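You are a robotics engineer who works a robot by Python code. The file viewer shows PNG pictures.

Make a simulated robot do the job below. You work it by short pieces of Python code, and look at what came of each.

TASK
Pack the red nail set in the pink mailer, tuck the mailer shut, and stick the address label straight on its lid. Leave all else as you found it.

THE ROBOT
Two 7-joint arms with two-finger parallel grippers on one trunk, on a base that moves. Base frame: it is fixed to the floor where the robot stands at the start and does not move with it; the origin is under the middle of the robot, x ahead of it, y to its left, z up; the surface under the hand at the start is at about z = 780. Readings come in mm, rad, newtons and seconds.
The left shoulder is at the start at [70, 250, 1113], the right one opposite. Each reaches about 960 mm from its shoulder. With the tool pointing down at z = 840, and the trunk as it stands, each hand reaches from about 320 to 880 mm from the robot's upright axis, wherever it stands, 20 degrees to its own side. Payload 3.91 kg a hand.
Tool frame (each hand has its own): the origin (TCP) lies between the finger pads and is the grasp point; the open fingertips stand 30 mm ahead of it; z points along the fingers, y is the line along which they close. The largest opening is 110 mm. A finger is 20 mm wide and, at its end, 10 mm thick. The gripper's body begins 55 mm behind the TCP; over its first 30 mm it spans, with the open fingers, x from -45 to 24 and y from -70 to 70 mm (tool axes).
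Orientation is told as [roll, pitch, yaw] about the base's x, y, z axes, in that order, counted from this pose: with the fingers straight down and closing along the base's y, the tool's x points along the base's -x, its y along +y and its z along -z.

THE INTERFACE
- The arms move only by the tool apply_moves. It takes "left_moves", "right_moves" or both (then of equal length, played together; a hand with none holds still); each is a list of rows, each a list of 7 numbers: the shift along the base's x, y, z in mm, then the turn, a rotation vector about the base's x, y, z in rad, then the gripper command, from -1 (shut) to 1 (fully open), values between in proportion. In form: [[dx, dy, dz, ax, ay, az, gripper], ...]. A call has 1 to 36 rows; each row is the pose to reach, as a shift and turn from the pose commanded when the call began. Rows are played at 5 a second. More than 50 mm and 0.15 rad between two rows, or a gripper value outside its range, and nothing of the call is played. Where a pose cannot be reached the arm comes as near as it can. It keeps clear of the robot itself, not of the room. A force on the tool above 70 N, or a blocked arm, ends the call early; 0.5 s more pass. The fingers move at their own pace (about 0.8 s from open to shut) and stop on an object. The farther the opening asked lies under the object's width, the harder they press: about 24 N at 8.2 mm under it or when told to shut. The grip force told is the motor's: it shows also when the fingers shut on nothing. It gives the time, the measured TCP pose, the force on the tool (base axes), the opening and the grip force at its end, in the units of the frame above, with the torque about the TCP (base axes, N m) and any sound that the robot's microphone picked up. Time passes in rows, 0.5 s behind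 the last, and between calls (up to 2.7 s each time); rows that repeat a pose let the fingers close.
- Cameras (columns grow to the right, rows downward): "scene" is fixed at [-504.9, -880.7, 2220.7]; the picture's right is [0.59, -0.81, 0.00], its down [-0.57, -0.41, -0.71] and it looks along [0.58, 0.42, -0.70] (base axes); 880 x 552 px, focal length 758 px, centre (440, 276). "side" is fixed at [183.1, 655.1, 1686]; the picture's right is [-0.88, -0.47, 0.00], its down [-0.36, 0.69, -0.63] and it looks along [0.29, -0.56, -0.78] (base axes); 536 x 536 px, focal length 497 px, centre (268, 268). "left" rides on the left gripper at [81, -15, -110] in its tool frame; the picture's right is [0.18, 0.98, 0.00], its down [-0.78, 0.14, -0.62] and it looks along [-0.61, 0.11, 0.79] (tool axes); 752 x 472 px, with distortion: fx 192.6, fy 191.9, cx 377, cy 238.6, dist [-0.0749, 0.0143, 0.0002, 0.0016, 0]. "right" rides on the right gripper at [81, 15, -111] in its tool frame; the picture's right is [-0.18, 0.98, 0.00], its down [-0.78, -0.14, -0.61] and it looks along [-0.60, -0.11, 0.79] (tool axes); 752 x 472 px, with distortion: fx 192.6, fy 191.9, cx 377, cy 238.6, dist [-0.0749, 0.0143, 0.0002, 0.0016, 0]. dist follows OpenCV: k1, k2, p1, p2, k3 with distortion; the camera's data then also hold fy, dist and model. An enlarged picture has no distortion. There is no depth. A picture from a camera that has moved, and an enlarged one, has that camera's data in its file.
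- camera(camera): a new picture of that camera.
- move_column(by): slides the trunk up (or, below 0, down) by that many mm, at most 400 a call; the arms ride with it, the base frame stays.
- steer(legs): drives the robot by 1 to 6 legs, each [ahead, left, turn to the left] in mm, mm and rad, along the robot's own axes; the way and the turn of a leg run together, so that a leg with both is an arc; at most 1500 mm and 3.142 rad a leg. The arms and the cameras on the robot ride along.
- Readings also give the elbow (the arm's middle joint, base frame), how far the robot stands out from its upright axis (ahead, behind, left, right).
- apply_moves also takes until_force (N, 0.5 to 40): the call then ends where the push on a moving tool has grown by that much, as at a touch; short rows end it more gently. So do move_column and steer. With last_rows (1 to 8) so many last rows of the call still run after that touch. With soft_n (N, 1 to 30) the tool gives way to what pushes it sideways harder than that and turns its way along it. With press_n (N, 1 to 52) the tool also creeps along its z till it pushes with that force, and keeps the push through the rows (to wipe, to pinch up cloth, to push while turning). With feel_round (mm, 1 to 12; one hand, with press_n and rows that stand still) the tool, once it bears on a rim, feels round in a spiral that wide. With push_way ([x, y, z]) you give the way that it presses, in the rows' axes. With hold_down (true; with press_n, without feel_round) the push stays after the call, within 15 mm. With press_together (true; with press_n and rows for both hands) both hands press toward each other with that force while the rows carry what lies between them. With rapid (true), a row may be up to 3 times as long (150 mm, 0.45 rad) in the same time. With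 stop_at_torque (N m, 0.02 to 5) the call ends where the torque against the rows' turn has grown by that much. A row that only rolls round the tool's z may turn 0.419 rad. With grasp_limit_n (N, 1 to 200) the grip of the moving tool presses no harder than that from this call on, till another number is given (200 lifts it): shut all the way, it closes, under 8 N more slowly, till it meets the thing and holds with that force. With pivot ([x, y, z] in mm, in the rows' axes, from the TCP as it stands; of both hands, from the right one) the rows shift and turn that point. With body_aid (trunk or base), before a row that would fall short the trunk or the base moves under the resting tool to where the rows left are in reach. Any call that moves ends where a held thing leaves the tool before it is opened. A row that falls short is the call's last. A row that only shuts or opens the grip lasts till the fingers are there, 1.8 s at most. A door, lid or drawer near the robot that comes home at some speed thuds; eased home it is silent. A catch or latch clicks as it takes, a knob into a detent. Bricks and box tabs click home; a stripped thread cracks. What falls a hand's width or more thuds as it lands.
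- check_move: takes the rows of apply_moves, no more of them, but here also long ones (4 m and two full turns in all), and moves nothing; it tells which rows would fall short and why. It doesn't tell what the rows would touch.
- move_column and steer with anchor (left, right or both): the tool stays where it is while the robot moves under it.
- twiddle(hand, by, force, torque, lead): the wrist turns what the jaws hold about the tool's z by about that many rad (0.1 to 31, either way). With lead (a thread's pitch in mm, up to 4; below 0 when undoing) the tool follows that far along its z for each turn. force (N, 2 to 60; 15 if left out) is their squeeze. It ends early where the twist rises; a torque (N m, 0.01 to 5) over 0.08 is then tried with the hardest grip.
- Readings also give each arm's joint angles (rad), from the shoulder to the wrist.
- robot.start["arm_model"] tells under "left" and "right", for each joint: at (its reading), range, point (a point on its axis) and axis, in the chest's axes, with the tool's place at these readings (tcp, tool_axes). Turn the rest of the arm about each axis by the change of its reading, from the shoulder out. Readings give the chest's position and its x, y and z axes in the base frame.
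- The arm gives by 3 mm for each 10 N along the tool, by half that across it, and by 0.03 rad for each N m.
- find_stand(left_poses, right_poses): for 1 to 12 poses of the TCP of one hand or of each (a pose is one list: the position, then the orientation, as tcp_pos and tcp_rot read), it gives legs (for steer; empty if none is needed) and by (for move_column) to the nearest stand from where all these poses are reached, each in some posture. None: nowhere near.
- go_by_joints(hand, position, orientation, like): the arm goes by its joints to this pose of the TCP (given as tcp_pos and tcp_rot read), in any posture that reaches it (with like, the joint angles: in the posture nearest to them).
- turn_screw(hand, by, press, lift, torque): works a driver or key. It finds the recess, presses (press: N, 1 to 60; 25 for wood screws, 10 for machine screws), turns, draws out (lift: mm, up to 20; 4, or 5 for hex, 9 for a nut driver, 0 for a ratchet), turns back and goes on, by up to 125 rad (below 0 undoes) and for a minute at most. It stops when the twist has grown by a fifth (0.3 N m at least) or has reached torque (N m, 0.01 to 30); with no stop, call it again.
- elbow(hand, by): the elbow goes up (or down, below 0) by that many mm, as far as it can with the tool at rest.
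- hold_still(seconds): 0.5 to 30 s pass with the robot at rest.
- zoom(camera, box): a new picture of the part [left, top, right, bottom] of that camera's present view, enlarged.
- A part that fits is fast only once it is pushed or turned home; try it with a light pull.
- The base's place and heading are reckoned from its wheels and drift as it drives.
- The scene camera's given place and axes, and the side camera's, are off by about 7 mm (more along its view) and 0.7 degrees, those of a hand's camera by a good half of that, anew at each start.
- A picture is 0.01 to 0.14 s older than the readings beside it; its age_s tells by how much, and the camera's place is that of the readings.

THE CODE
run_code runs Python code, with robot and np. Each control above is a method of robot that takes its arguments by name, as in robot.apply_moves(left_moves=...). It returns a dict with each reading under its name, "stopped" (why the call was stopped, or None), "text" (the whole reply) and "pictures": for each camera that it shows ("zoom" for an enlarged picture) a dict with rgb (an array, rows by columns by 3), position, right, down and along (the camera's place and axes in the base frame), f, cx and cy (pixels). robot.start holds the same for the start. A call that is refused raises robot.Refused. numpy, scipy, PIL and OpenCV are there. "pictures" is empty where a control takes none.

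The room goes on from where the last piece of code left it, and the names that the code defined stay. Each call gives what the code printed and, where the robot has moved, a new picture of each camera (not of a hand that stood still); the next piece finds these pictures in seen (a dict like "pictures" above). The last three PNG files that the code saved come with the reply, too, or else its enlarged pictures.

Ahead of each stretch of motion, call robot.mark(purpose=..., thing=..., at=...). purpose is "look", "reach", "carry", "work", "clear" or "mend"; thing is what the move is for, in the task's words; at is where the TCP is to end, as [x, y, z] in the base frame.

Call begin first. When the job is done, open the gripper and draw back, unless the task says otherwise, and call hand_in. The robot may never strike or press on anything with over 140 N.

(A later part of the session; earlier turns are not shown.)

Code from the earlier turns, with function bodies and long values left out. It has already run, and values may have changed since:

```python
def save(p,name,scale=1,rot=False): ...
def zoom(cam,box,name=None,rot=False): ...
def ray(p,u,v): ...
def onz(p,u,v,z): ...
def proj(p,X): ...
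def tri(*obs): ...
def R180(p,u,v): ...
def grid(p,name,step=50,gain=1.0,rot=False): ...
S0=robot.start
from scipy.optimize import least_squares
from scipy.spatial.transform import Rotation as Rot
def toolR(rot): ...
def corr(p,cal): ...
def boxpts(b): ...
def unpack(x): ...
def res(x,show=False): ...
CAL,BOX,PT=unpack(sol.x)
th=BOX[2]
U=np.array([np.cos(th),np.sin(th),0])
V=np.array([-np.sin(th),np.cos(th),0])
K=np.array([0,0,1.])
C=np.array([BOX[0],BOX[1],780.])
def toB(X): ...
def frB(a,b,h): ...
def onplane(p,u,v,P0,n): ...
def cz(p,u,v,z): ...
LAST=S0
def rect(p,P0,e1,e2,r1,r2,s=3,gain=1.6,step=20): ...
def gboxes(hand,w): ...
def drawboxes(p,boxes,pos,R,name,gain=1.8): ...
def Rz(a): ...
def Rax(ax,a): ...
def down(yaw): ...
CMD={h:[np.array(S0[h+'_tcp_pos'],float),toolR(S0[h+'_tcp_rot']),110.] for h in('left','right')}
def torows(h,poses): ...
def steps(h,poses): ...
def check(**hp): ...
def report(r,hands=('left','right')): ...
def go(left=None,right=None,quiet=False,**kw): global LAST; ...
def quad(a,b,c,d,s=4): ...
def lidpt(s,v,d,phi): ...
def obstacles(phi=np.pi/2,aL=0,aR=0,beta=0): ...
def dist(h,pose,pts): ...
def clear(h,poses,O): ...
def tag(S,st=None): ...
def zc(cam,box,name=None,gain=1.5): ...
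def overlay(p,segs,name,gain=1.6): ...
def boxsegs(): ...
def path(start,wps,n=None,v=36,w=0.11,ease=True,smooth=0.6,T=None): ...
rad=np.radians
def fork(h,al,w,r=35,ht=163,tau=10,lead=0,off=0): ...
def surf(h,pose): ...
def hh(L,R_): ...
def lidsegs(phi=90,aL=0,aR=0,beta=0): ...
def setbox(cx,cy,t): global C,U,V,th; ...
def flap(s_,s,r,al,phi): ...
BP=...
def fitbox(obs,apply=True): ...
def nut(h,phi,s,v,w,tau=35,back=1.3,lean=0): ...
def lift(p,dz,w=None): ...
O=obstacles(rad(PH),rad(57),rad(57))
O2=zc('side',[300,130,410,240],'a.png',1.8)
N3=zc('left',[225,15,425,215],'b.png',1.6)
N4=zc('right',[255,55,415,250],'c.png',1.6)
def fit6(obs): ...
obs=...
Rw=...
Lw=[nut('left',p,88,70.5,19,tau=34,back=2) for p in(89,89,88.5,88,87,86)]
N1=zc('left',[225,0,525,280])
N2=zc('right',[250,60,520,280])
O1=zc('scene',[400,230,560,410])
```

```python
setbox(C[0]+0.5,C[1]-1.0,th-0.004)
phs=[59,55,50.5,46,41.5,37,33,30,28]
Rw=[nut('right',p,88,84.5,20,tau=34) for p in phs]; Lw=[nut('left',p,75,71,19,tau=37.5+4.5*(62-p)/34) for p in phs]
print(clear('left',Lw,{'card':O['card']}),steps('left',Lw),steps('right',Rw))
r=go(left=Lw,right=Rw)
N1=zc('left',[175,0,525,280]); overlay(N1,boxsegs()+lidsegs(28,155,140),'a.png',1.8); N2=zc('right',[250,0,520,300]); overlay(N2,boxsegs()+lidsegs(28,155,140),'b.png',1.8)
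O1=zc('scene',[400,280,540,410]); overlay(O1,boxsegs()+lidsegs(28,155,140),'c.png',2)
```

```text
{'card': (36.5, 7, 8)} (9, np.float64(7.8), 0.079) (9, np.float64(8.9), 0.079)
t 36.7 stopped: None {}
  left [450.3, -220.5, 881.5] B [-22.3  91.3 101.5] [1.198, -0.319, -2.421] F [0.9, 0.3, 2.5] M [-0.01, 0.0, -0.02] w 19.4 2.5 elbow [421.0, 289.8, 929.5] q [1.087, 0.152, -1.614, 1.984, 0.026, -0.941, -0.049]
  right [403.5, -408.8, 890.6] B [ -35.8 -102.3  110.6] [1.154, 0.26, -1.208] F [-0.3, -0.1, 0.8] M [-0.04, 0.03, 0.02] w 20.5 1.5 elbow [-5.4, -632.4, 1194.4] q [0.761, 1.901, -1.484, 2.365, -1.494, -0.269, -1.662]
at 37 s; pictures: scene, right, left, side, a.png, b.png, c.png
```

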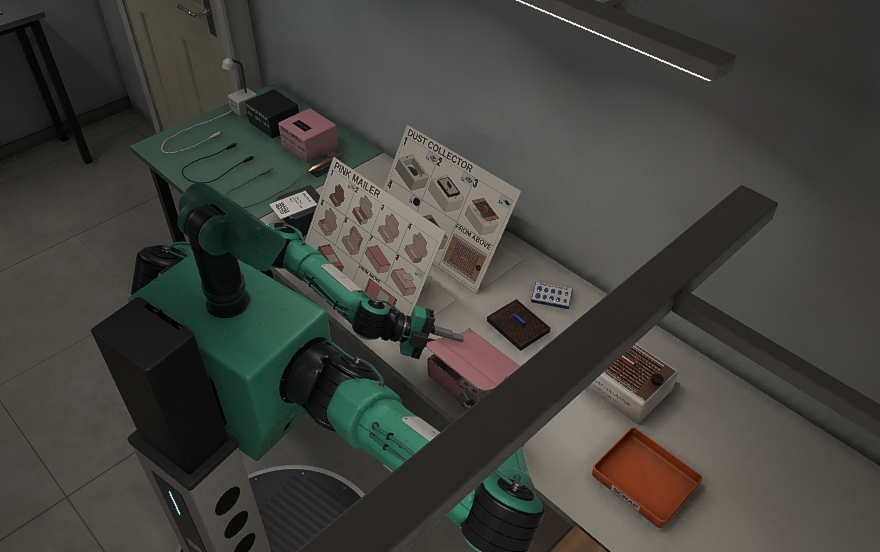

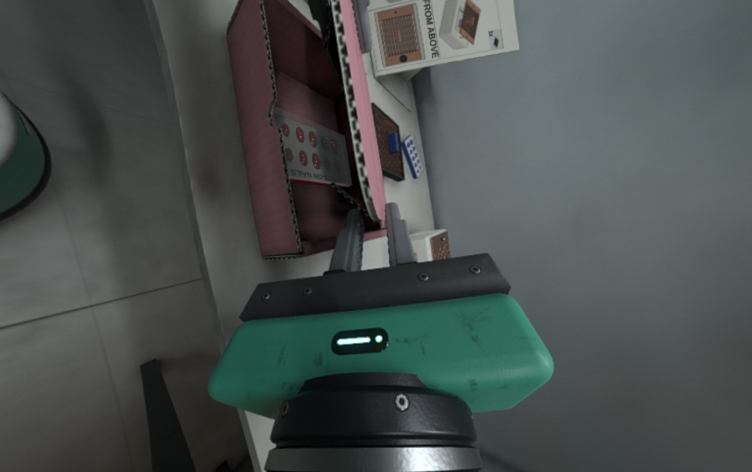

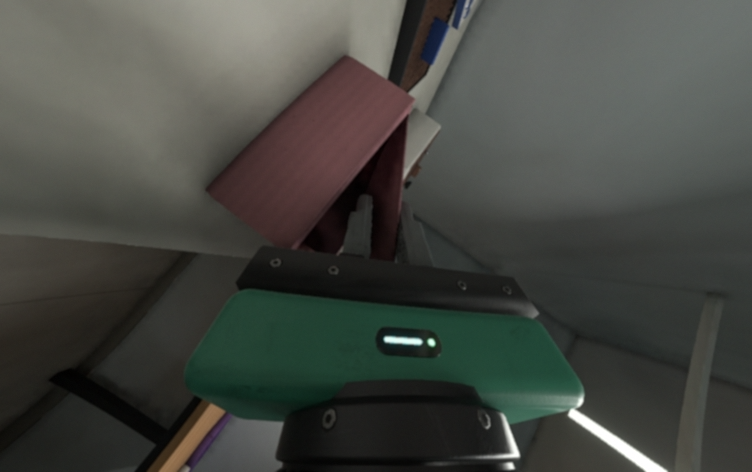

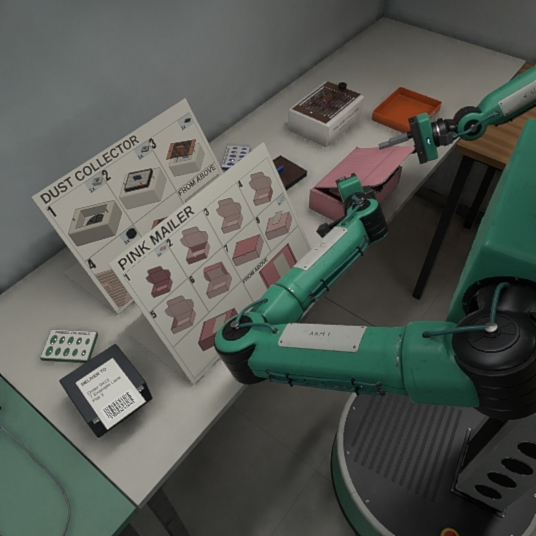

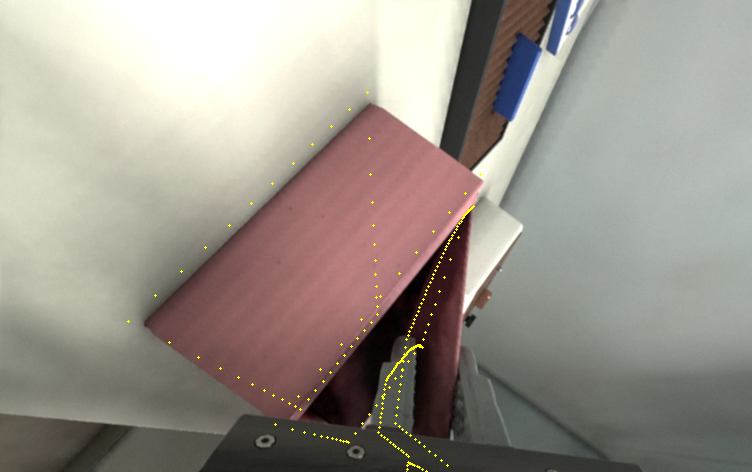

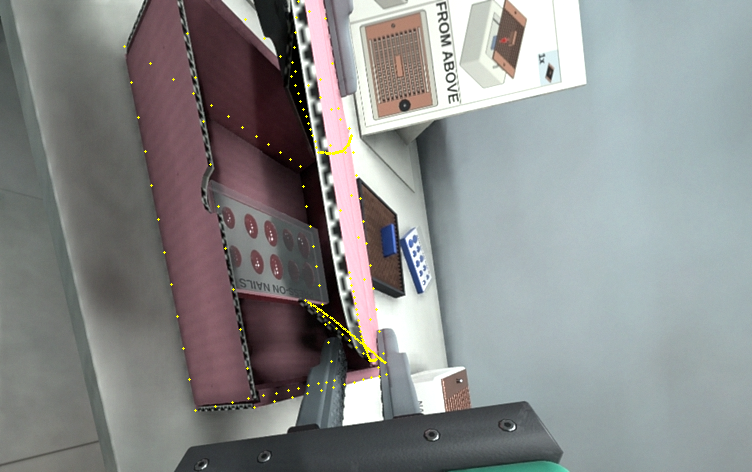

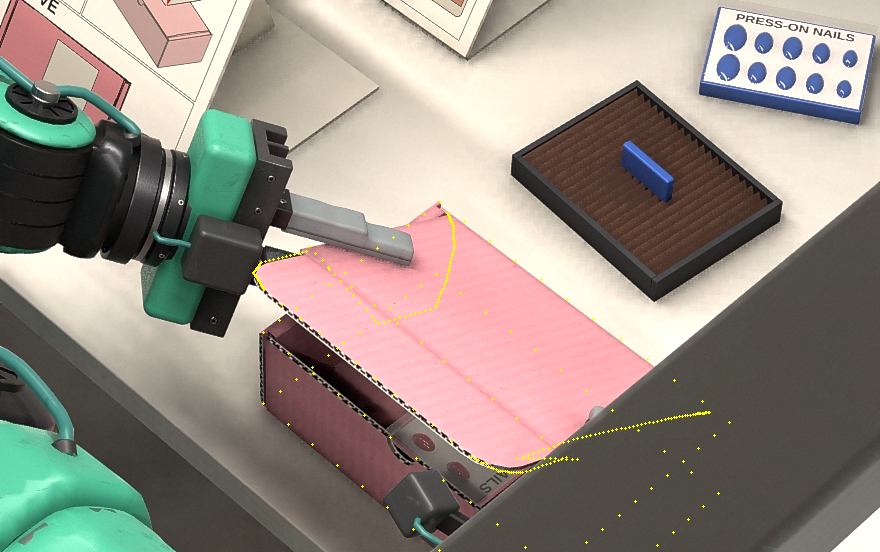

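```python
def tuckpt(phi,beta,r,v,lift=0):
    b=rad(beta); o=2.6+lift
    return lidpt(132.7+r*np.cos(b)+o*np.sin(b),v,1.3+r*np.sin(b)-o*np.cos(b),rad(phi))
def pose_from(P,gam,w):
    z=np.sin(gam)*U-np.cos(gam)*K; y=np.cross(z,V)
    return [P+w/2*y-30*z,np.array([V,y,z]).T,w]
def push1(phi,beta,r=38,v=20,gam=-8,w=93,lift=0):
    l=lift+max(0,6*np.sin(rad(gam-(beta-phi))))
    return pose_from(tuckpt(phi,beta,r,v,l),rad(gam),w)
def push2(phi,beta,r=38,v=20,s2=68,into=1.):
    P=tuckpt(phi,beta,r,v); Q=lidpt(s2,v,-1.3+into,rad(phi)); e=Q-P
    return pose_from(P,np.arctan2(e@K,e@U),np.linalg.norm(e))
for b in(50,60,70,80,90,100,112):
    p=push2(28,b); print(b,toB(p[0]),round(p[2],1),np.degrees(np.arcsin(p[1][:,2]@U)).round(1),hh([CMD['left']],[p]))
out=[nut('right',28,89,87,26,tau=34,back=2),nut('right',28,92,93,34,tau=34,back=3),nut('right',28,96,101,35,tau=34,back=3.5),nut('right',28,102,113,35,tau=34,back=4)]
mid=nut('right',45,135,140,45,tau=24,back=14); mid[0]=frB(-50,-150,178)
over=path(out[-1],[nut('right',29,112,134,36,tau=33,back=6),mid,push1(28,0,v=-75,gam=8,w=80,lift=32),push1(28,0,lift=14)],n=16)
Ob=obstacles(rad(28),rad(155),rad(90)); Ob.pop('card')
print(steps('right',out+over),clear('right',out,Ob),clear('right',over,Ob),hh([CMD['left']]*16,over))
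print(check(right=out+over+[push1(28,30),push2(28,60),push2(28,90),push2(28,112),push2(20,112)]))
print('L finger vs tuck',[(b,dist('left',CMD['left'],obstacles(rad(28),beta=rad(b))['tuck'])) for b in(0,20,40,60,90,100,106,112,116)])
N3=zc('scene',[415,315,480,365]); drawboxes(N3,gboxes('left',19.4)[:7],LAST['left_tcp_pos'],toolR(LAST['left_tcp_rot']),'a.png',1.6)
ed=-np.sin(rad(28))*U-np.cos(rad(28))*K; es=-np.cos(rad(28))*U+np.sin(rad(28))*K
rect(O1,lidpt(0,0,-1.3,rad(28)),V,es,(160,-110),(-10,200),s=3).save('b.png')
```

```text
50 [-33.6  20.  134.6] 95.6 -10.3 (34.9, 0)
60 [-34.   20.  131.8] 92.1 -6.9 (34.7, 0)
70 [-34.   20.  129.2] 88.0 -3.6 (34.5, 0)
80 [-33.3  20.  126.8] 83.3 -0.4 (34.3, 0)
90 [-32.2  20.  124.8] 78.1 2.5 (34.2, 0)
100 [-30.6  20.  123.2] 72.4 5.1 (33.8, 0)
112 [-28.1  20.  121.9] 65.0 7.6 (31.4, 0)
(20, np.float64(28.7), 0.121) {'walls': (5.9, 1, 1), 'lid': (0.5, 2, 0), 'tuck': (7.8, 2, 0), 'flapL': (129.2, 1, 0), 'flapR': (-4.5, 1, 0)} {'walls': (21.7, 1, 0), 'lid': (18.4, 0, 0), 'tuck': (14.0, 1, 15), 'flapL': (73.5, 0, 15), 'flapR': (18.2, 1, 0)} (50.6, 15)
right hand would fall short: row 12, 13, 14, 15, 16, 17, 18, 19, 20, 21, 22, 23, 24, 25 (row 12: joint 2 at its end (1 is at the shoulder); short by 5.0 mm and 0.052 rad; another posture of the arm reaches the last pose; with body_aid the robot looks for a place from which the rows are in reach)
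L finger vs tuck [(0, (10.7, 2)), (20, (10.7, 2)), (40, (10.7, 2)), (60, (10.7, 2)), (90, (10.6, 3)), (100, (6.9, 3)), (106, (4.6, 3)), (112, (1.9, 3)), (116, (0.2, 3))]
at 37 s; pictures: scene, side, a.png, b.png
```

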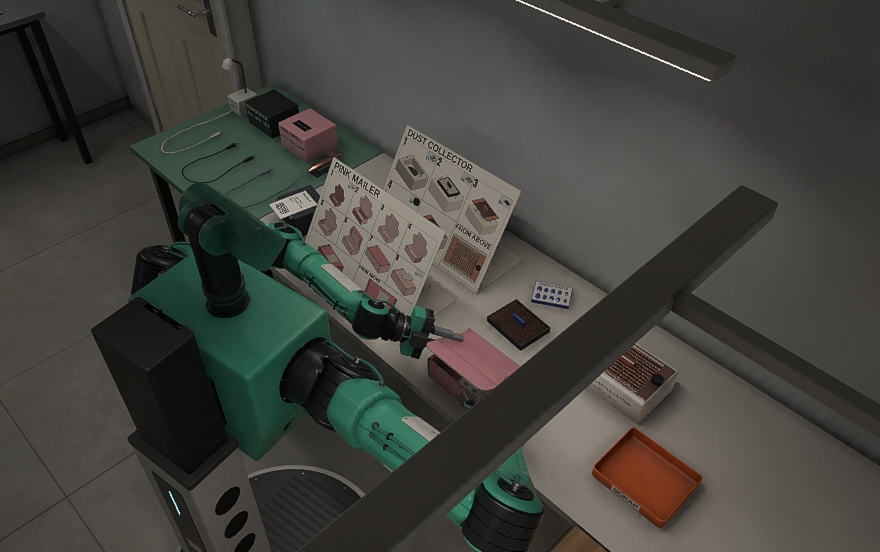

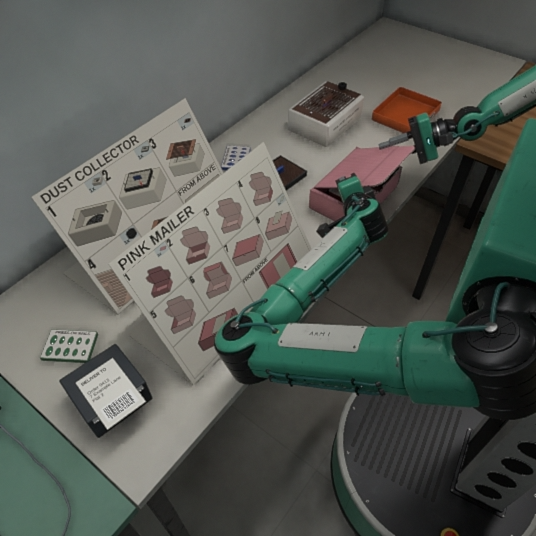

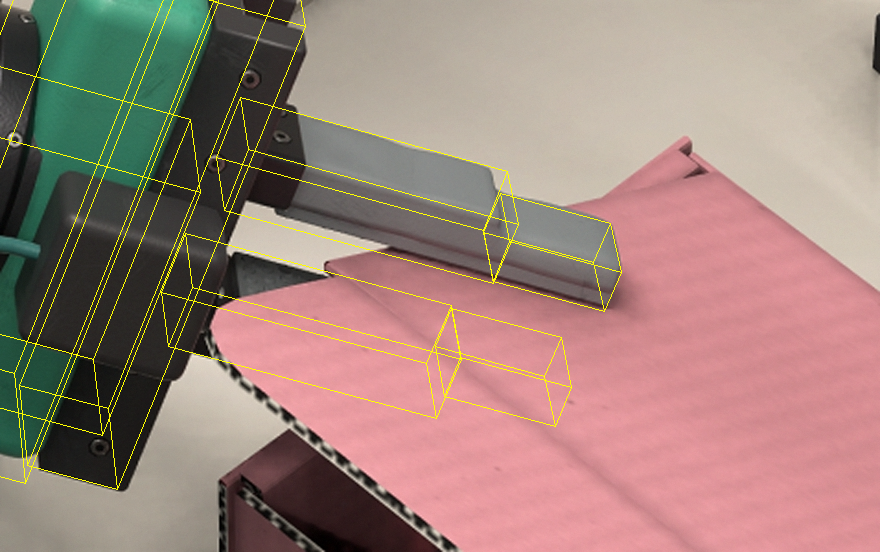

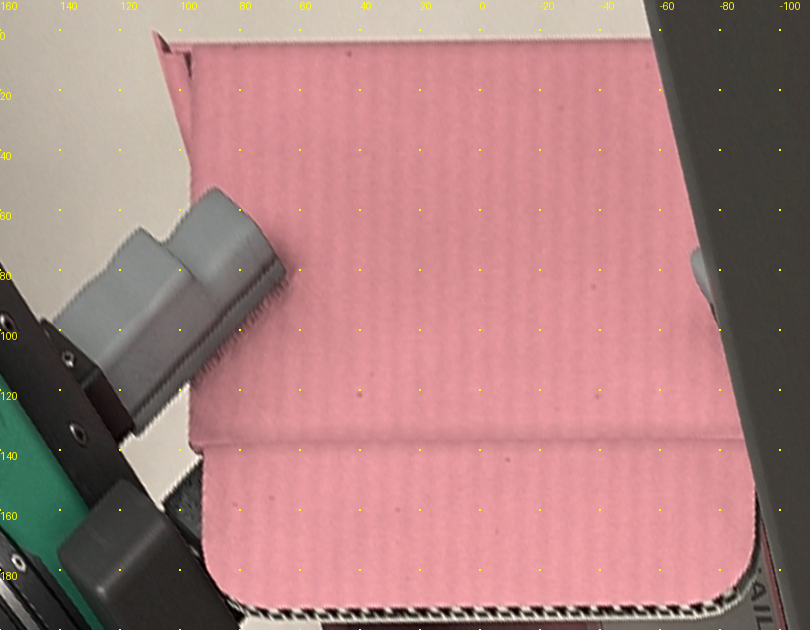

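```python
AM=S0['arm_model']
def fk(h,q,st=None):
    st=st or LAST; m=AM[h]; T=np.eye(4); pts=[]; axs=[]
    for i in range(7):
        p=np.array(m['point'][i]); a=np.array(m['axis'][i]); pts.append(T[:3,:3]@p+T[:3,3]); axs.append(T[:3,:3]@a)
        Rm=Rax(a,q[i]-m['at'][i]); G=np.eye(4); G[:3,:3]=Rm; G[:3,3]=p-Rm@p; T=T@G
    Cx=np.array(st['chest axes']).T; c=np.array(st['chest position'])
    return c+Cx@(T[:3,:3]@m['tcp']+T[:3,3]),Cx@T[:3,:3]@np.array(m['tool_axes']).T,[c+Cx@p for p in pts],[Cx@a for a in axs]
p_,R_,pts,axs=fk('right',LAST['right_joint angles']); print(p_,LAST['right_tcp_pos'],(axs[5]@np.array([U,V,K]).T).round(2).tolist())
def tuckpt(phi,beta,r,v,lift=0):
    b=rad(beta); o=2.6+lift
    return lidpt(134+r*np.cos(b)+o*np.sin(b),v,1.5+r*np.sin(b)-o*np.cos(b),rad(phi))
cands={}
for name,wp in dict(
 a=[nut('right',30,104,126,36,tau=34,back=6),nut('right',48,112,132,45,tau=34,back=14),push1(28,0,v=-85,gam=14,w=75,lift=24)],
 b=[nut('right',30,104,126,36,tau=34,back=6),nut('right',58,116,130,45,tau=32,back=20),push1(28,0,v=-70,gam=8,w=80,lift=26)],
 c=[nut('right',30,104,126,36,tau=36,back=6),nut('right',52,116,132,45,tau=37,back=20),push1(28,0,v=-70,gam=8,w=80,lift=26)]).items():
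    wp[-1][1]=Rax(U,rad(15))@wp[-1][1]
    ov=path(out[-1],wp+[push1(28,0,lift=14)],n=17); cands[name]=ov
    print(name,steps('right',out+ov),clear('right',ov,Ob)); print(check(right=out+ov+[push1(28,30),push2(28,60),push2(28,90),push2(28,112),push2(20,112)]))
```

```text
[ 401.  -407.6  892.1] [403.5, -408.8, 890.6] [-0.45, 0.83, 0.34]
a (21, np.float64(22.4), 0.112) {'walls': (21.1, 1, 0), 'lid': (11.3, 1, 6), 'tuck': (11.3, 1, 7), 'flapL': (73.3, 0, 16), 'flapR': (15.4, 1, 0)}
right hand would fall short: row 14, 15, 16, 17, 18, 19, 20, 21, 22, 23, 24, 25, 26 (row 14: joint 2, 5 at its end (1 is at the shoulder); short by 15.0 mm and 0.105 rad; another posture of the arm reaches the last pose; with body_aid the robot looks for a place from which the rows are in reach)
b (21, np.float64(22.5), 0.112) {'walls': (21.1, 1, 0), 'lid': (16.8, 0, 0), 'tuck': (13.8, 1, 16), 'flapL': (73.3, 0, 16), 'flapR': (15.3, 1, 0)}
right hand would fall short: row 14, 15, 16, 17, 18, 19, 20, 21, 22, 23, 24, 25, 26 (row 14: joint 2, 5 at its end (1 is at the shoulder); short by 15.0 mm and 0.087 rad; another posture of the arm reaches the last pose; with body_aid the robot looks for a place from which the rows are in reach)
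c (21, np.float64(22.6), 0.115) {'walls': (20.9, 1, 0), 'lid': (16.5, 0, 0), 'tuck': (13.8, 1, 16), 'flapL': (73.3, 0, 16), 'flapR': (15.1, 1, 0)}
right hand would fall short: row 14, 15, 16, 17, 18, 19, 20, 21, 22, 23, 24, 25, 26 (row 14: joint 2, 5 at its end (1 is at the shoulder); short by 11.0 mm and 0.087 rad; another posture of the arm reaches the last pose; with body_aid the robot looks for a place from which the rows are in reach)
at 37 s; pictures: scene, side
```

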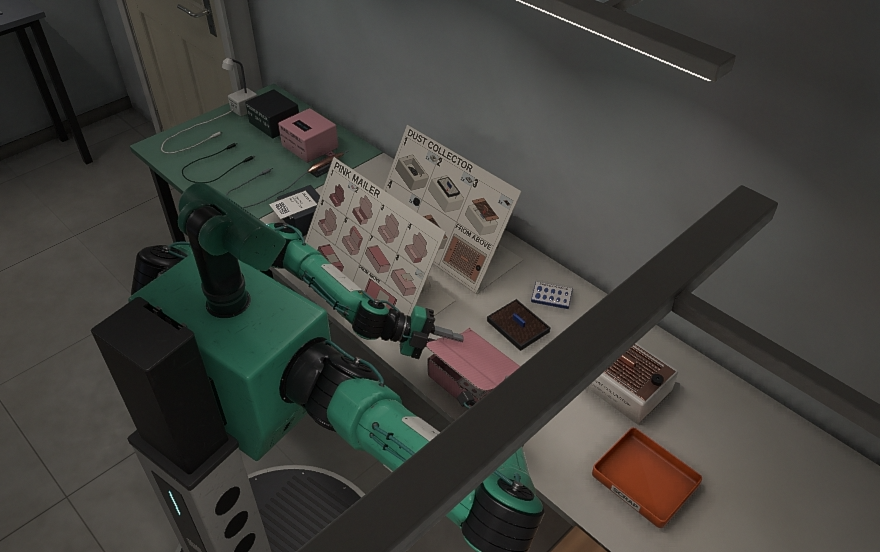

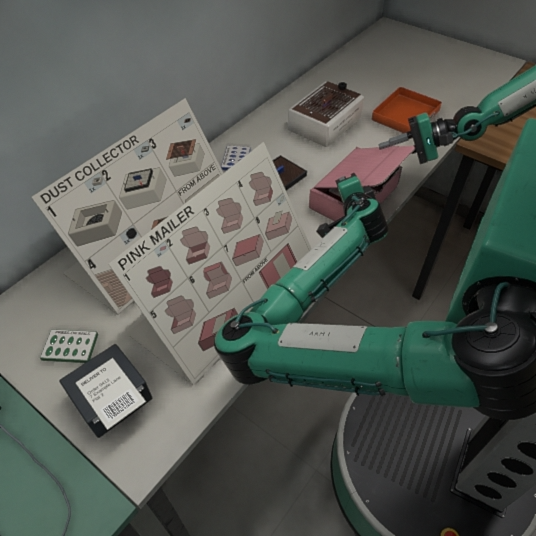

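```python
def ik(h,pose,q0,it=60):
    q=np.array(q0,float)
    for _ in range(it):
        p,R_,pts,axs=fk(h,q)
        e=np.r_[(pose[0]-p)/300,Rot.from_matrix(pose[1]@R_.T).as_rotvec()]
        J=np.array([np.r_[np.cross(a,p-x)/300,a] for x,a in zip(pts,axs)]).T
        q+=J.T@np.linalg.solve(J@J.T+1e-3*np.eye(6),e)*0.8
    return q
o2=nut('right',28,104,128,36,tau=34,back=5)
qa=ik('right',o2,LAST['right_joint angles']); print(qa.round(2).tolist())
good={}
for name,(mp,q0) in dict(a=(nut('right',60,116,130,50,tau=30,back=20),[0.906,1.789,-1.096,2.204,-1.182,0.674,-1.33]),
                         b=(nut('right',62,116,130,50,tau=22,back=20),[0.906,1.789,-1.096,2.204,-1.4,0.8,-1.33]),
                         c=(nut('right',62,116,130,50,tau=15,back=20),[0.906,1.6,-1.096,2.204,-1.6,0.9,-1.0])).items():
    qb=ik('right',mp,q0)
    js=[[*fk('right',qa+(qb-qa)*t)[:2],36+14*t] for t in np.linspace(0,1,9)[1:]]
    for j in js: j[1]=Rot.from_matrix(j[1]).as_matrix()
    ov=[o2]+js+path(js[-1],[push1(28,0,v=-10,gam=-3,lift=24),push1(28,0,lift=14)],n=9); 
    c=check(right=out+ov+[push1(28,30),push2(28,60),push2(28,90),push2(28,112),push2(20,112)])
    print(name,qb.round(2).tolist(),steps('right',out+ov),clear('right',ov,Ob)); print(c)
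    if 'every row' in c: good[name]=ov
```

```text
[0.74, 1.99, -1.52, 2.31, -1.98, -0.34, -1.18]
a [0.94, 1.91, -1.11, 2.21, -1.12, 0.68, -1.42] (22, np.float64(22.6), 0.128) {'walls': (19.8, 1, 0), 'lid': (18.6, 1, 11), 'tuck': (13.8, 1, 17), 'flapL': (73.3, 0, 17), 'flapR': (21.1, 1, 11)}
every row is in reach
b [0.95, 1.87, -1.04, 2.25, -1.38, 0.81, -1.12] (22, np.float64(22.5), 0.112) {'walls': (19.8, 1, 0), 'lid': (21.0, 0, 0), 'tuck': (13.8, 1, 17), 'flapL': (73.3, 0, 17), 'flapR': (21.2, 1, 0)}
every row is in reach
c [0.98, 1.83, -1.02, 2.3, -1.58, 0.92, -0.92] (22, np.float64(22.2), 0.103) {'walls': (19.7, 1, 1), 'lid': (20.3, 1, 4), 'tuck': (13.8, 1, 17), 'flapL': (73.3, 0, 17), 'flapR': (20.9, 1, 3)}
every row is in reach
at 37 s; pictures: scene, side
```

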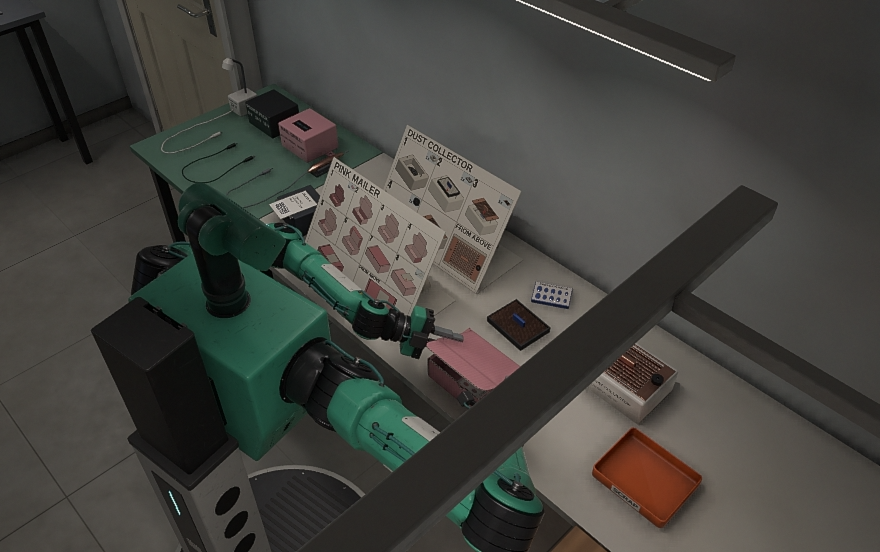

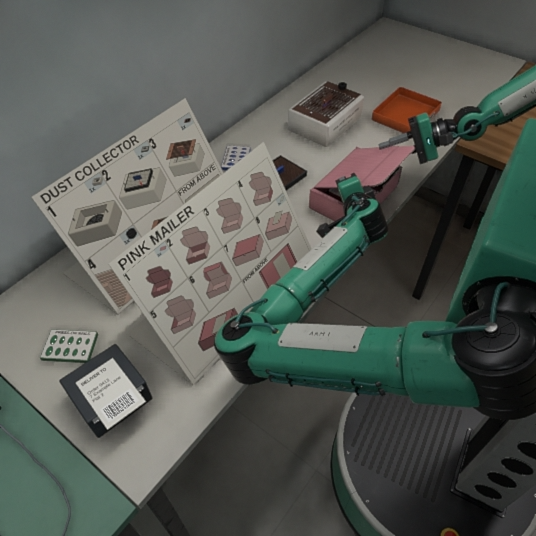

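```python
robot.mark(purpose='reach',thing="pink mailer's tuck flap",at=push1(28,0)[0].tolist())
r=go(right=out+good['b']); report(r,['left'])
N2=zc('right',[150,0,600,300]); overlay(N2,boxsegs()+lidsegs(28,155,90),'a.png',1.6)
O1=zc('scene',[400,280,540,410]); overlay(O1,boxsegs()+lidsegs(28,155,90),'b.png',2)
O2=zc('side',[295,115,425,245]); overlay(O2,boxsegs()+lidsegs(28,155,90),'c.png',1.6)
print(toB(CMD['right'][0]))
```

```text
t 41.6 stopped: None {}
  right [436.1, -290.6, 963.0] B [-24.1  19.8 183. ] [-0.139, -0.004, -1.742] F [0.4, -1.1, 0.2] M [0.0, -0.02, 0.01] w 91.4 0.1 elbow [264.4, -592.0, 1054.2] q [1.227, 1.073, -1.045, 2.178, -1.447, 1.89, -0.3]
t 41.6 stopped: None {}
  left [450.0, -220.4, 881.1] B [-22.6  91.4 101.1] [1.194, -0.319, -2.42] F [0.5, 0.2, 3.0] M [-0.06, -0.02, 0.0] w 19.3 2.7 elbow [422.9, 290.4, 926.6] q [1.086, 0.15, -1.616, 1.984, 0.026, -0.942, -0.049]
[-25.6  20.  183.4]
at 42 s; pictures: scene, right, side, a.png, b.png, c.png
```

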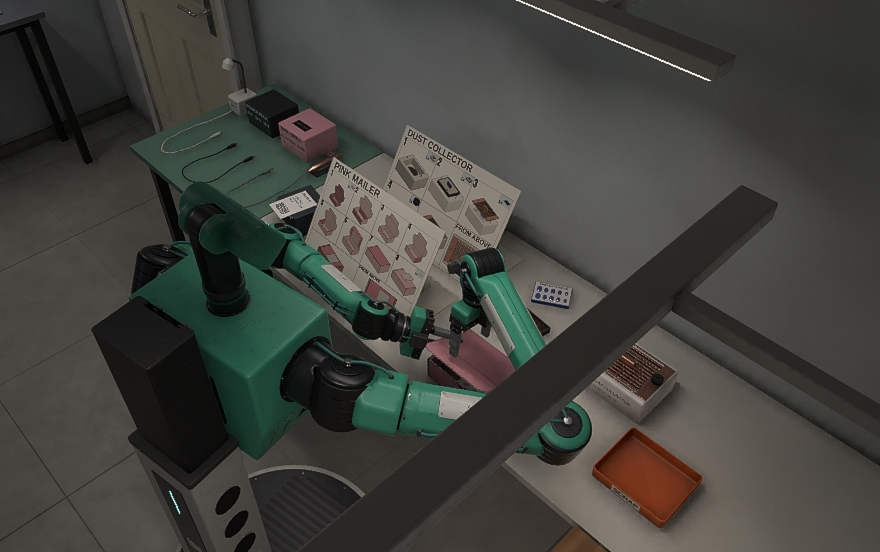

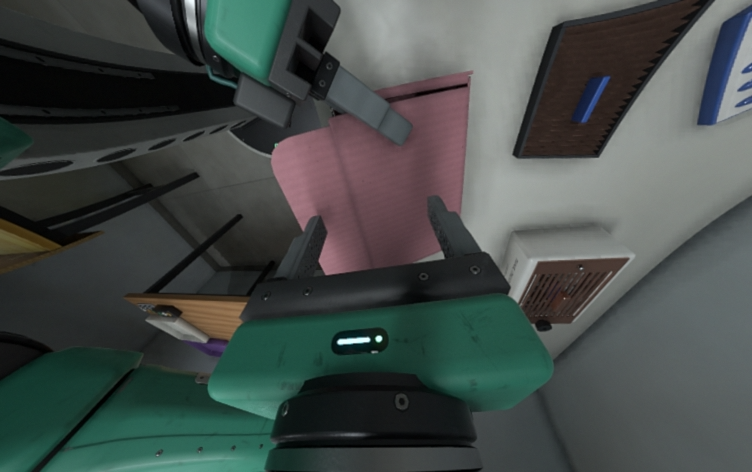

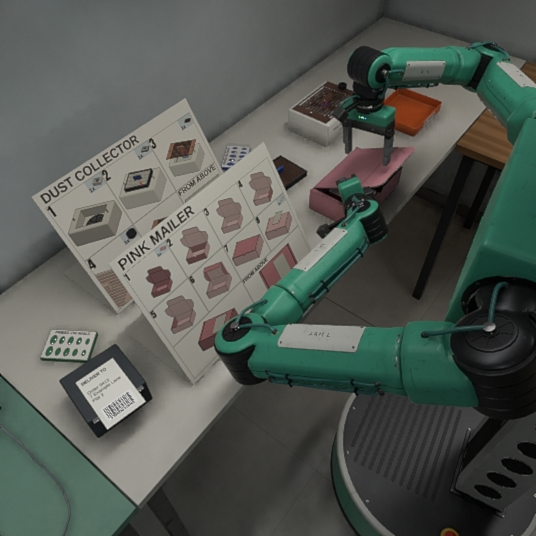

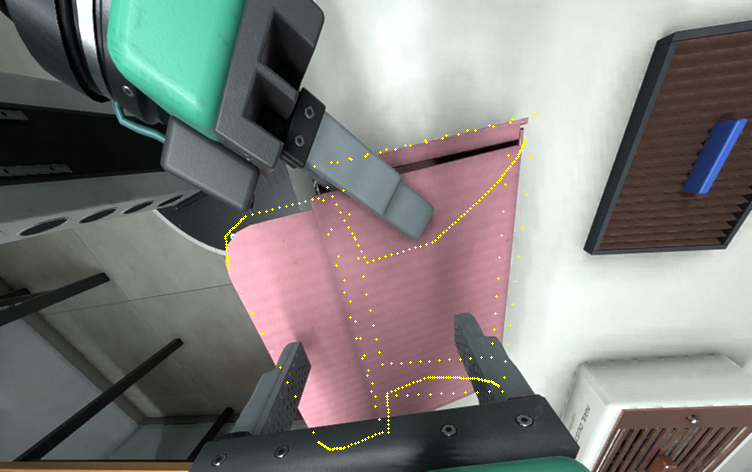

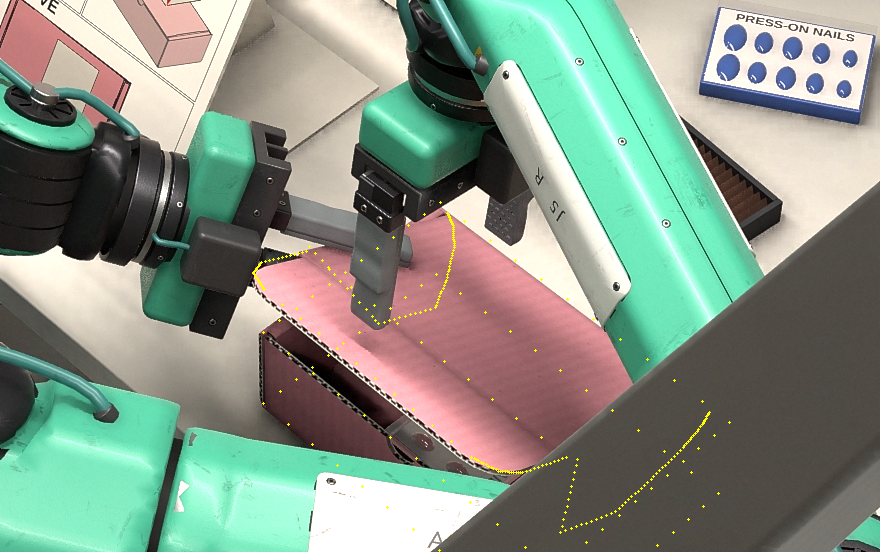

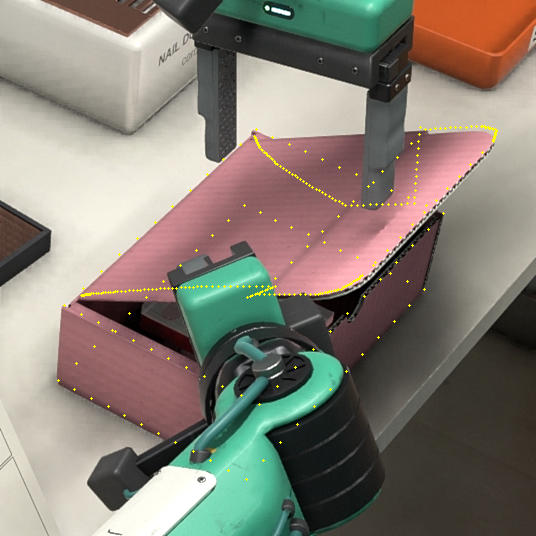

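```python
CMD['right'][0]=CMD['right'][0]+1.0*U
vv=30
rows=[push1(28,0,v=26,lift=7,w=93),push1(28,0,v=vv,lift=0,w=93)]+[push1(28,b,v=vv,gam=g,w=w) for b,g,w in((8,-8,93),(16,-8.5,96),(24,-9,96),(32,-9.5,96),(41,-10,96))]+[push2(28,b,v=vv,into=i) for b,i in((50,.5),(59,.8),(68,1),(76,1.2),(84,1.5),(91,1.5),(98,1.5),(104,1.5),(110,1.5))]
print(steps('right',rows),hh([CMD['left']]*len(rows),rows)); c=check(right=rows); print(c)
if 'every row' in c:
    robot.mark(purpose='work',thing="pink mailer's tuck flap",at=rows[-1][0].tolist())
    r=go(right=rows,until_force=20); report(r,['left'])
    N1=zc('left',[175,30,525,280]); overlay(N1,boxsegs()+lidsegs(28,155,90,110)[2:],'a.png',1.8)
    O1=zc('scene',[410,300,520,410]); overlay(O1,boxsegs()+lidsegs(28,155,90,110)[2:],'b.png',2)
    O2=zc('side',[295,115,425,245]); overlay(O2,boxsegs()+lidsegs(28,155,90,110)[2:],'c.png',1.8)
    print(toB(CMD['right'][0]),CMD['right'][2])
```

```text
(16, np.float64(9.6), 0.051) (24.1, 5)
every row is in reach
t 43.1 stopped: stopped in row 5 (left hand): the held thing left the tool; the commanded pose is now the measured one {}
  right [426.3, -277.4, 938.6] B [-36.1  31.1 158.6] [-0.154, 0.001, -1.741] F [0.0, 1.4, 1.8] M [0.02, 0.11, -0.05] w 96.4 0.4 elbow [268.8, -593.0, 1055.7] q [1.251, 1.079, -1.148, 2.208, -1.459, 1.815, -0.276]
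t 43.1 stopped: stopped in row 5 (left hand): the held thing left the tool; the commanded pose is now the measured one {}
  left [450.6, -219.9, 880.1] B [-22.1  91.9 100.1] [1.191, -0.32, -2.42] F [0.7, -0.1, -1.2] M [0.05, 0.0, -0.03] w 18.6 0.9 elbow [422.6, 289.9, 923.4] q [1.089, 0.15, -1.616, 1.984, 0.031, -0.944, -0.049]
[-36.1  31.1 158.6] 67.16050294358058
at 43 s; pictures: scene, right, side, a.png, b.png, c.png
```

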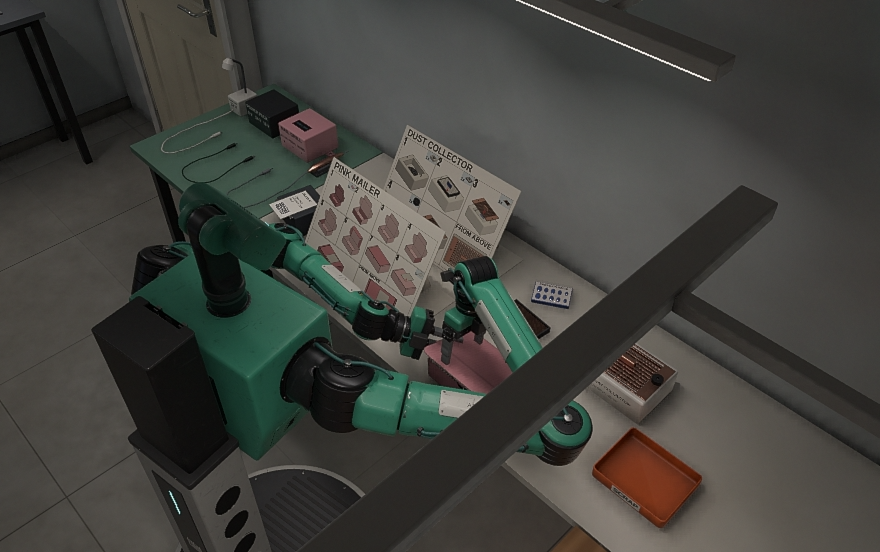

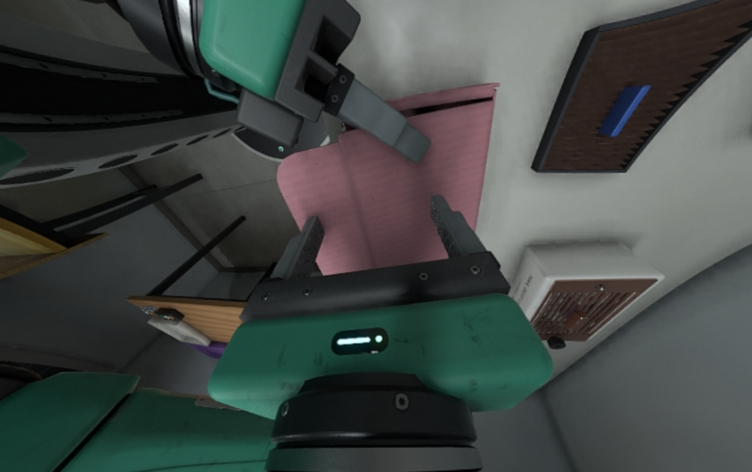

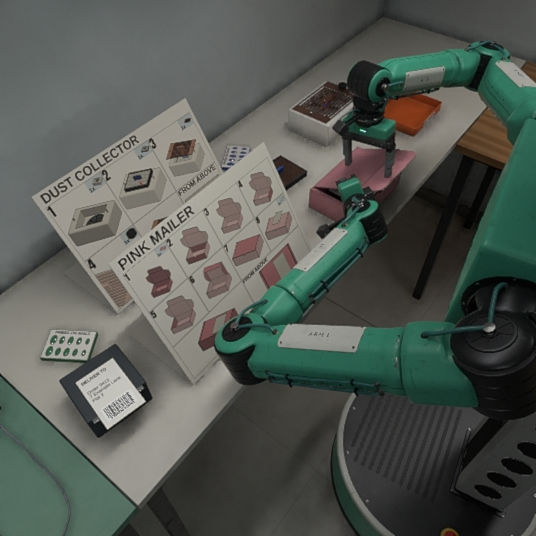

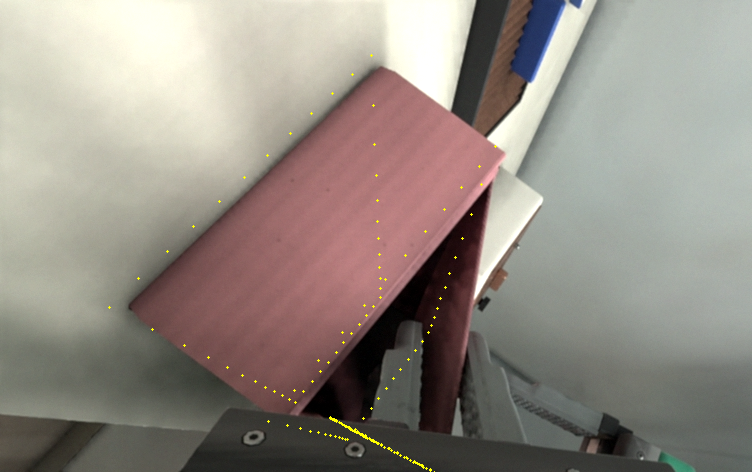

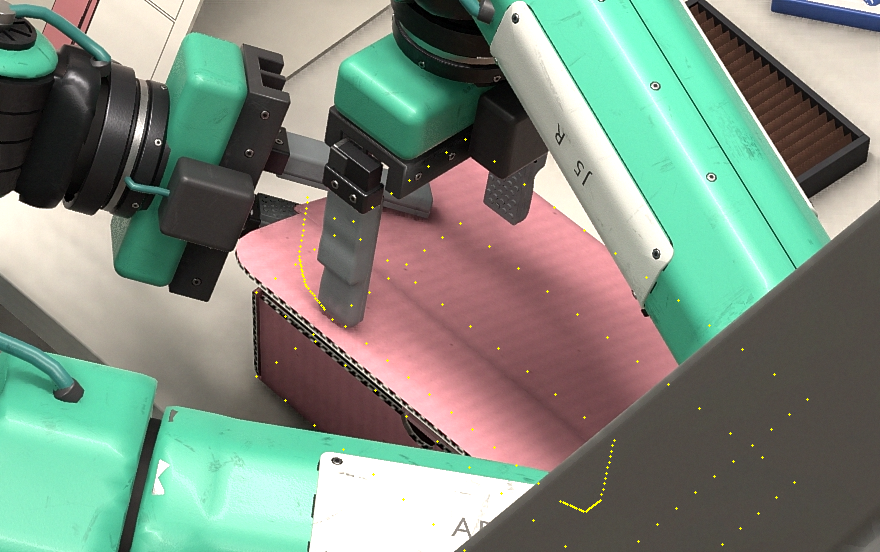

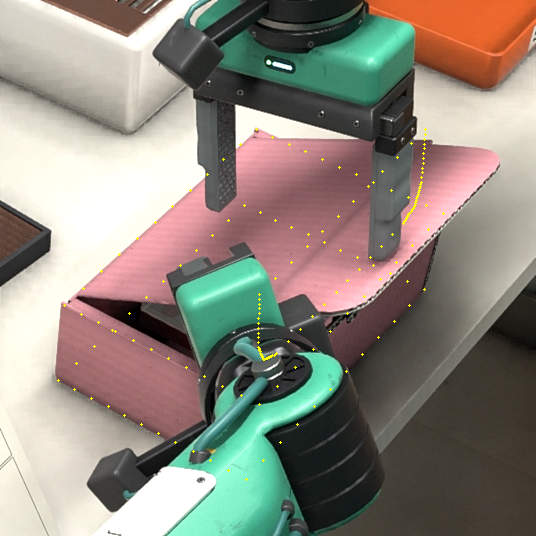

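```python
CMD['right'][2]=96
CMD['left'][0]=(CMD['left'][0]+np.array(LAST['left_tcp_pos']))/2
print([toB(x[0]) for x in rows[3:8]],toB(CMD['left'][0]))
r=go(right=rows[5:11]); report(r,['left'])
def look(phi,beta,aL=155):
    global N1,O1,O2
    N1=zc('left',[175,30,525,280]); overlay(N1,boxsegs()+lidsegs(phi,aL,90,beta)[2:],'a.png',1.8)
    O1=zc('scene',[410,300,520,410]); overlay(O1,boxsegs()+lidsegs(phi,aL,90,beta)[2:],'b.png',2)
    O2=zc('side',[295,115,425,245]); overlay(O2,boxsegs()+lidsegs(phi,aL,90,beta)[2:],'c.png',1.8)
look(28,76); print(toB(CMD['right'][0]),CMD['right'][2])
```

```text
[array([-35.7,  30. , 159.3]), array([-36.6,  30. , 153.3]), array([-36.8,  30. , 147.5]), array([-36.1,  30. , 141.1]), array([-34.2,  30. , 135. ])] [-21.9  91.5 101.4]
t 44.8 stopped: None {}
  right [427.3, -278.9, 910.0] B [-34.8  29.8 130. ] [-0.047, -0.001, -1.738] F [-2.8, -1.5, 4.8] M [0.03, 0.37, 0.09] w 86.8 1.6 elbow [256.0, -599.8, 1047.0] q [1.196, 1.107, -1.171, 2.265, -1.614, 1.737, -0.278]
t 44.8 stopped: None {}
  left [452.3, -220.7, 878.9] B [-20.3  91.5  98.9] [1.197, -0.317, -2.419] F [2.8, -0.1, -0.6] M [-0.03, -0.2, 0.0] w 19.6 3.7 elbow [421.3, 290.4, 928.4] q [1.086, 0.15, -1.616, 1.979, 0.024, -0.941, -0.049]
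[-34.1  30.  127.8] 86.43946374040982
at 45 s; pictures: scene, right, side, a.png, b.png, c.png
```

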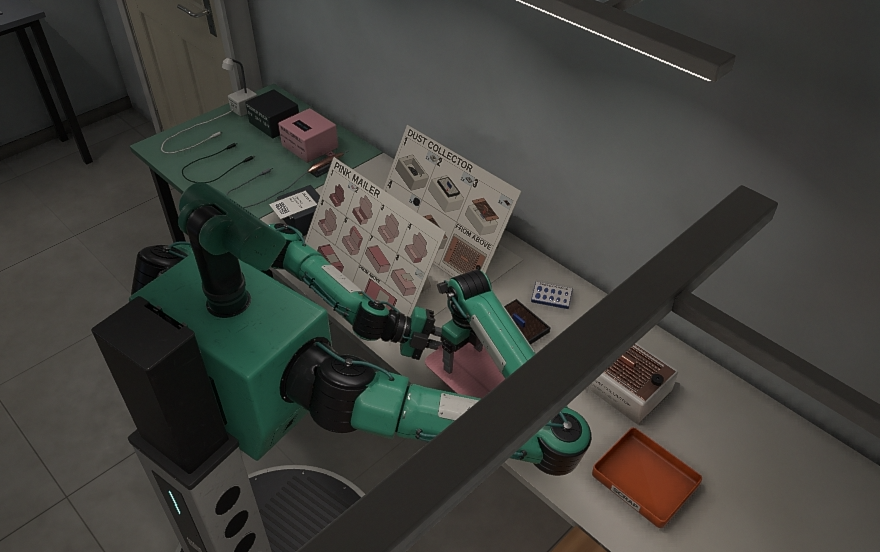

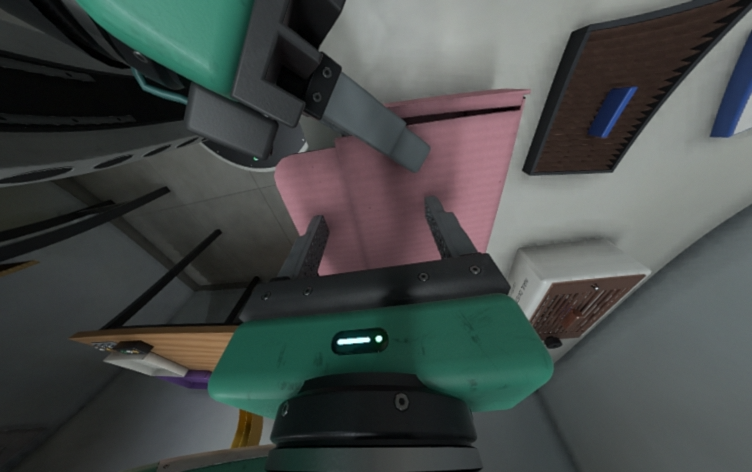

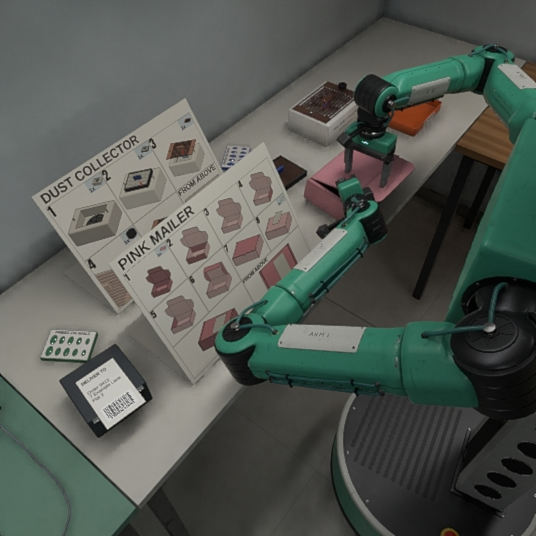

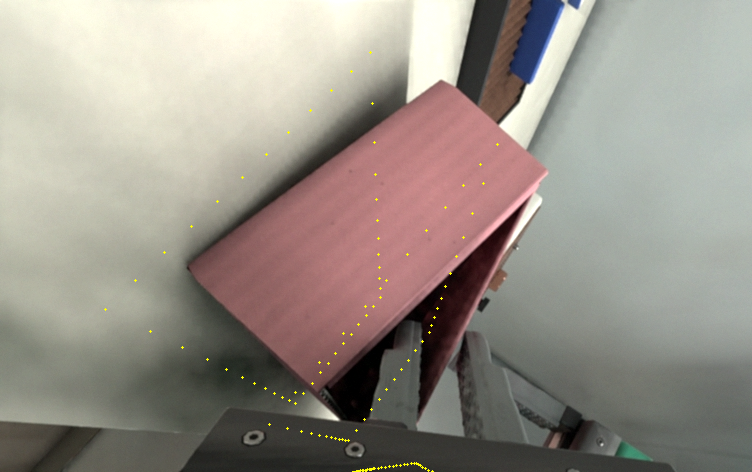

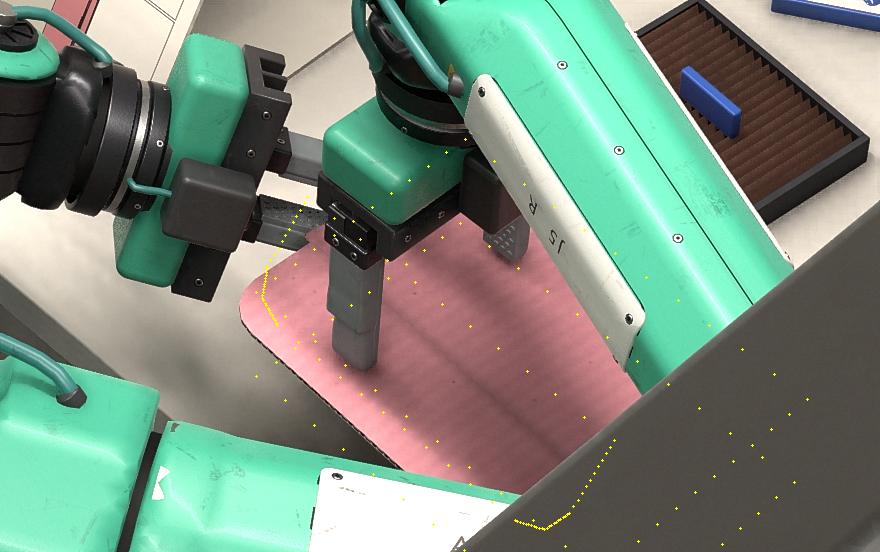

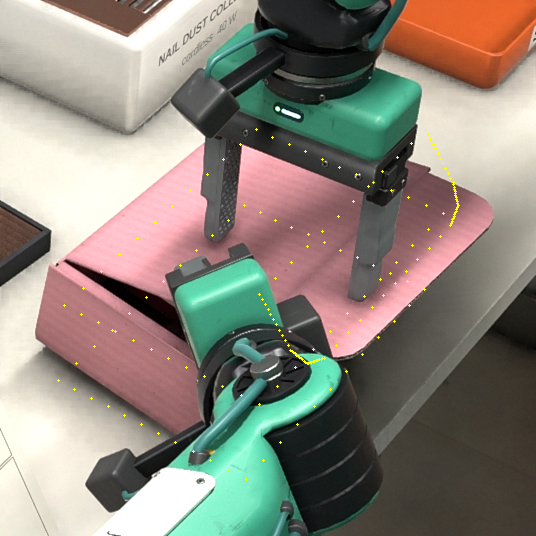

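```python
N2=zc('right',[240,70,580,290],'a.png',1.5); grid(O2,'b.png',gain=1.8); N3=zc('left',[280,120,470,275],'c.png',3)
obs=[('BLb',N1,441,79),('BLt',N1,549,172),('FLb',N1,189,267),('FLt',N1,318,393),('BLb',O2,36,337),('BLt',O2,50,264)]
fit6(obs)
print(LAST['text'])
```

```text
6dof [21.6 -6.7 13.6] [-0.4 -6.7 -1.2] [2.2 2.7 2.3 0.2 2.7 1.9]
time_s: 44.8
left_tcp_pos: [452.3, -220.7, 878.9]
left_tcp_rot: [1.197, -0.317, -2.419]
left_contact_force: [2.8, -0.1, -0.6]
left_moment: [-0.03, -0.2, 0.0]
left_grip_width: 19.6
left_gripper_force: 3.7
left_joint angles: [1.086, 0.15, -1.616, 1.979, 0.024, -0.941, -0.049]
left_elbow: [421.3, 290.4, 928.4]
right_tcp_pos: [427.3, -278.9, 910.0]
right_tcp_rot: [-0.047, -0.001, -1.738]
right_contact_force: [-2.8, -1.5, 4.8]
right_moment: [0.03, 0.37, 0.09]
right_grip_width: 86.8
right_gripper_force: 1.6
right_joint angles: [1.196, 1.107, -1.171, 2.265, -1.614, 1.737, -0.278]
right_elbow: [256.0, -599.8, 1047.0]
right joints allow a turn about the tool's z of: [3.142, -2.618]
trunk travel left (down, up): [-548.0, 392.0]
robot x, y, heading: [-1.6, 1.8, 0.003]
stands out: [505.0, 290.0, 354.0, 678.0]
chest position: [3.0, -1.7, 1112.0]
chest axes: [[1.0, 0.0, -0.0031], [0.0, 1.0, 0.0016], [0.0031, -0.0016, 1.0]]
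at 45 s; pictures: a.png, b.png, c.png
```

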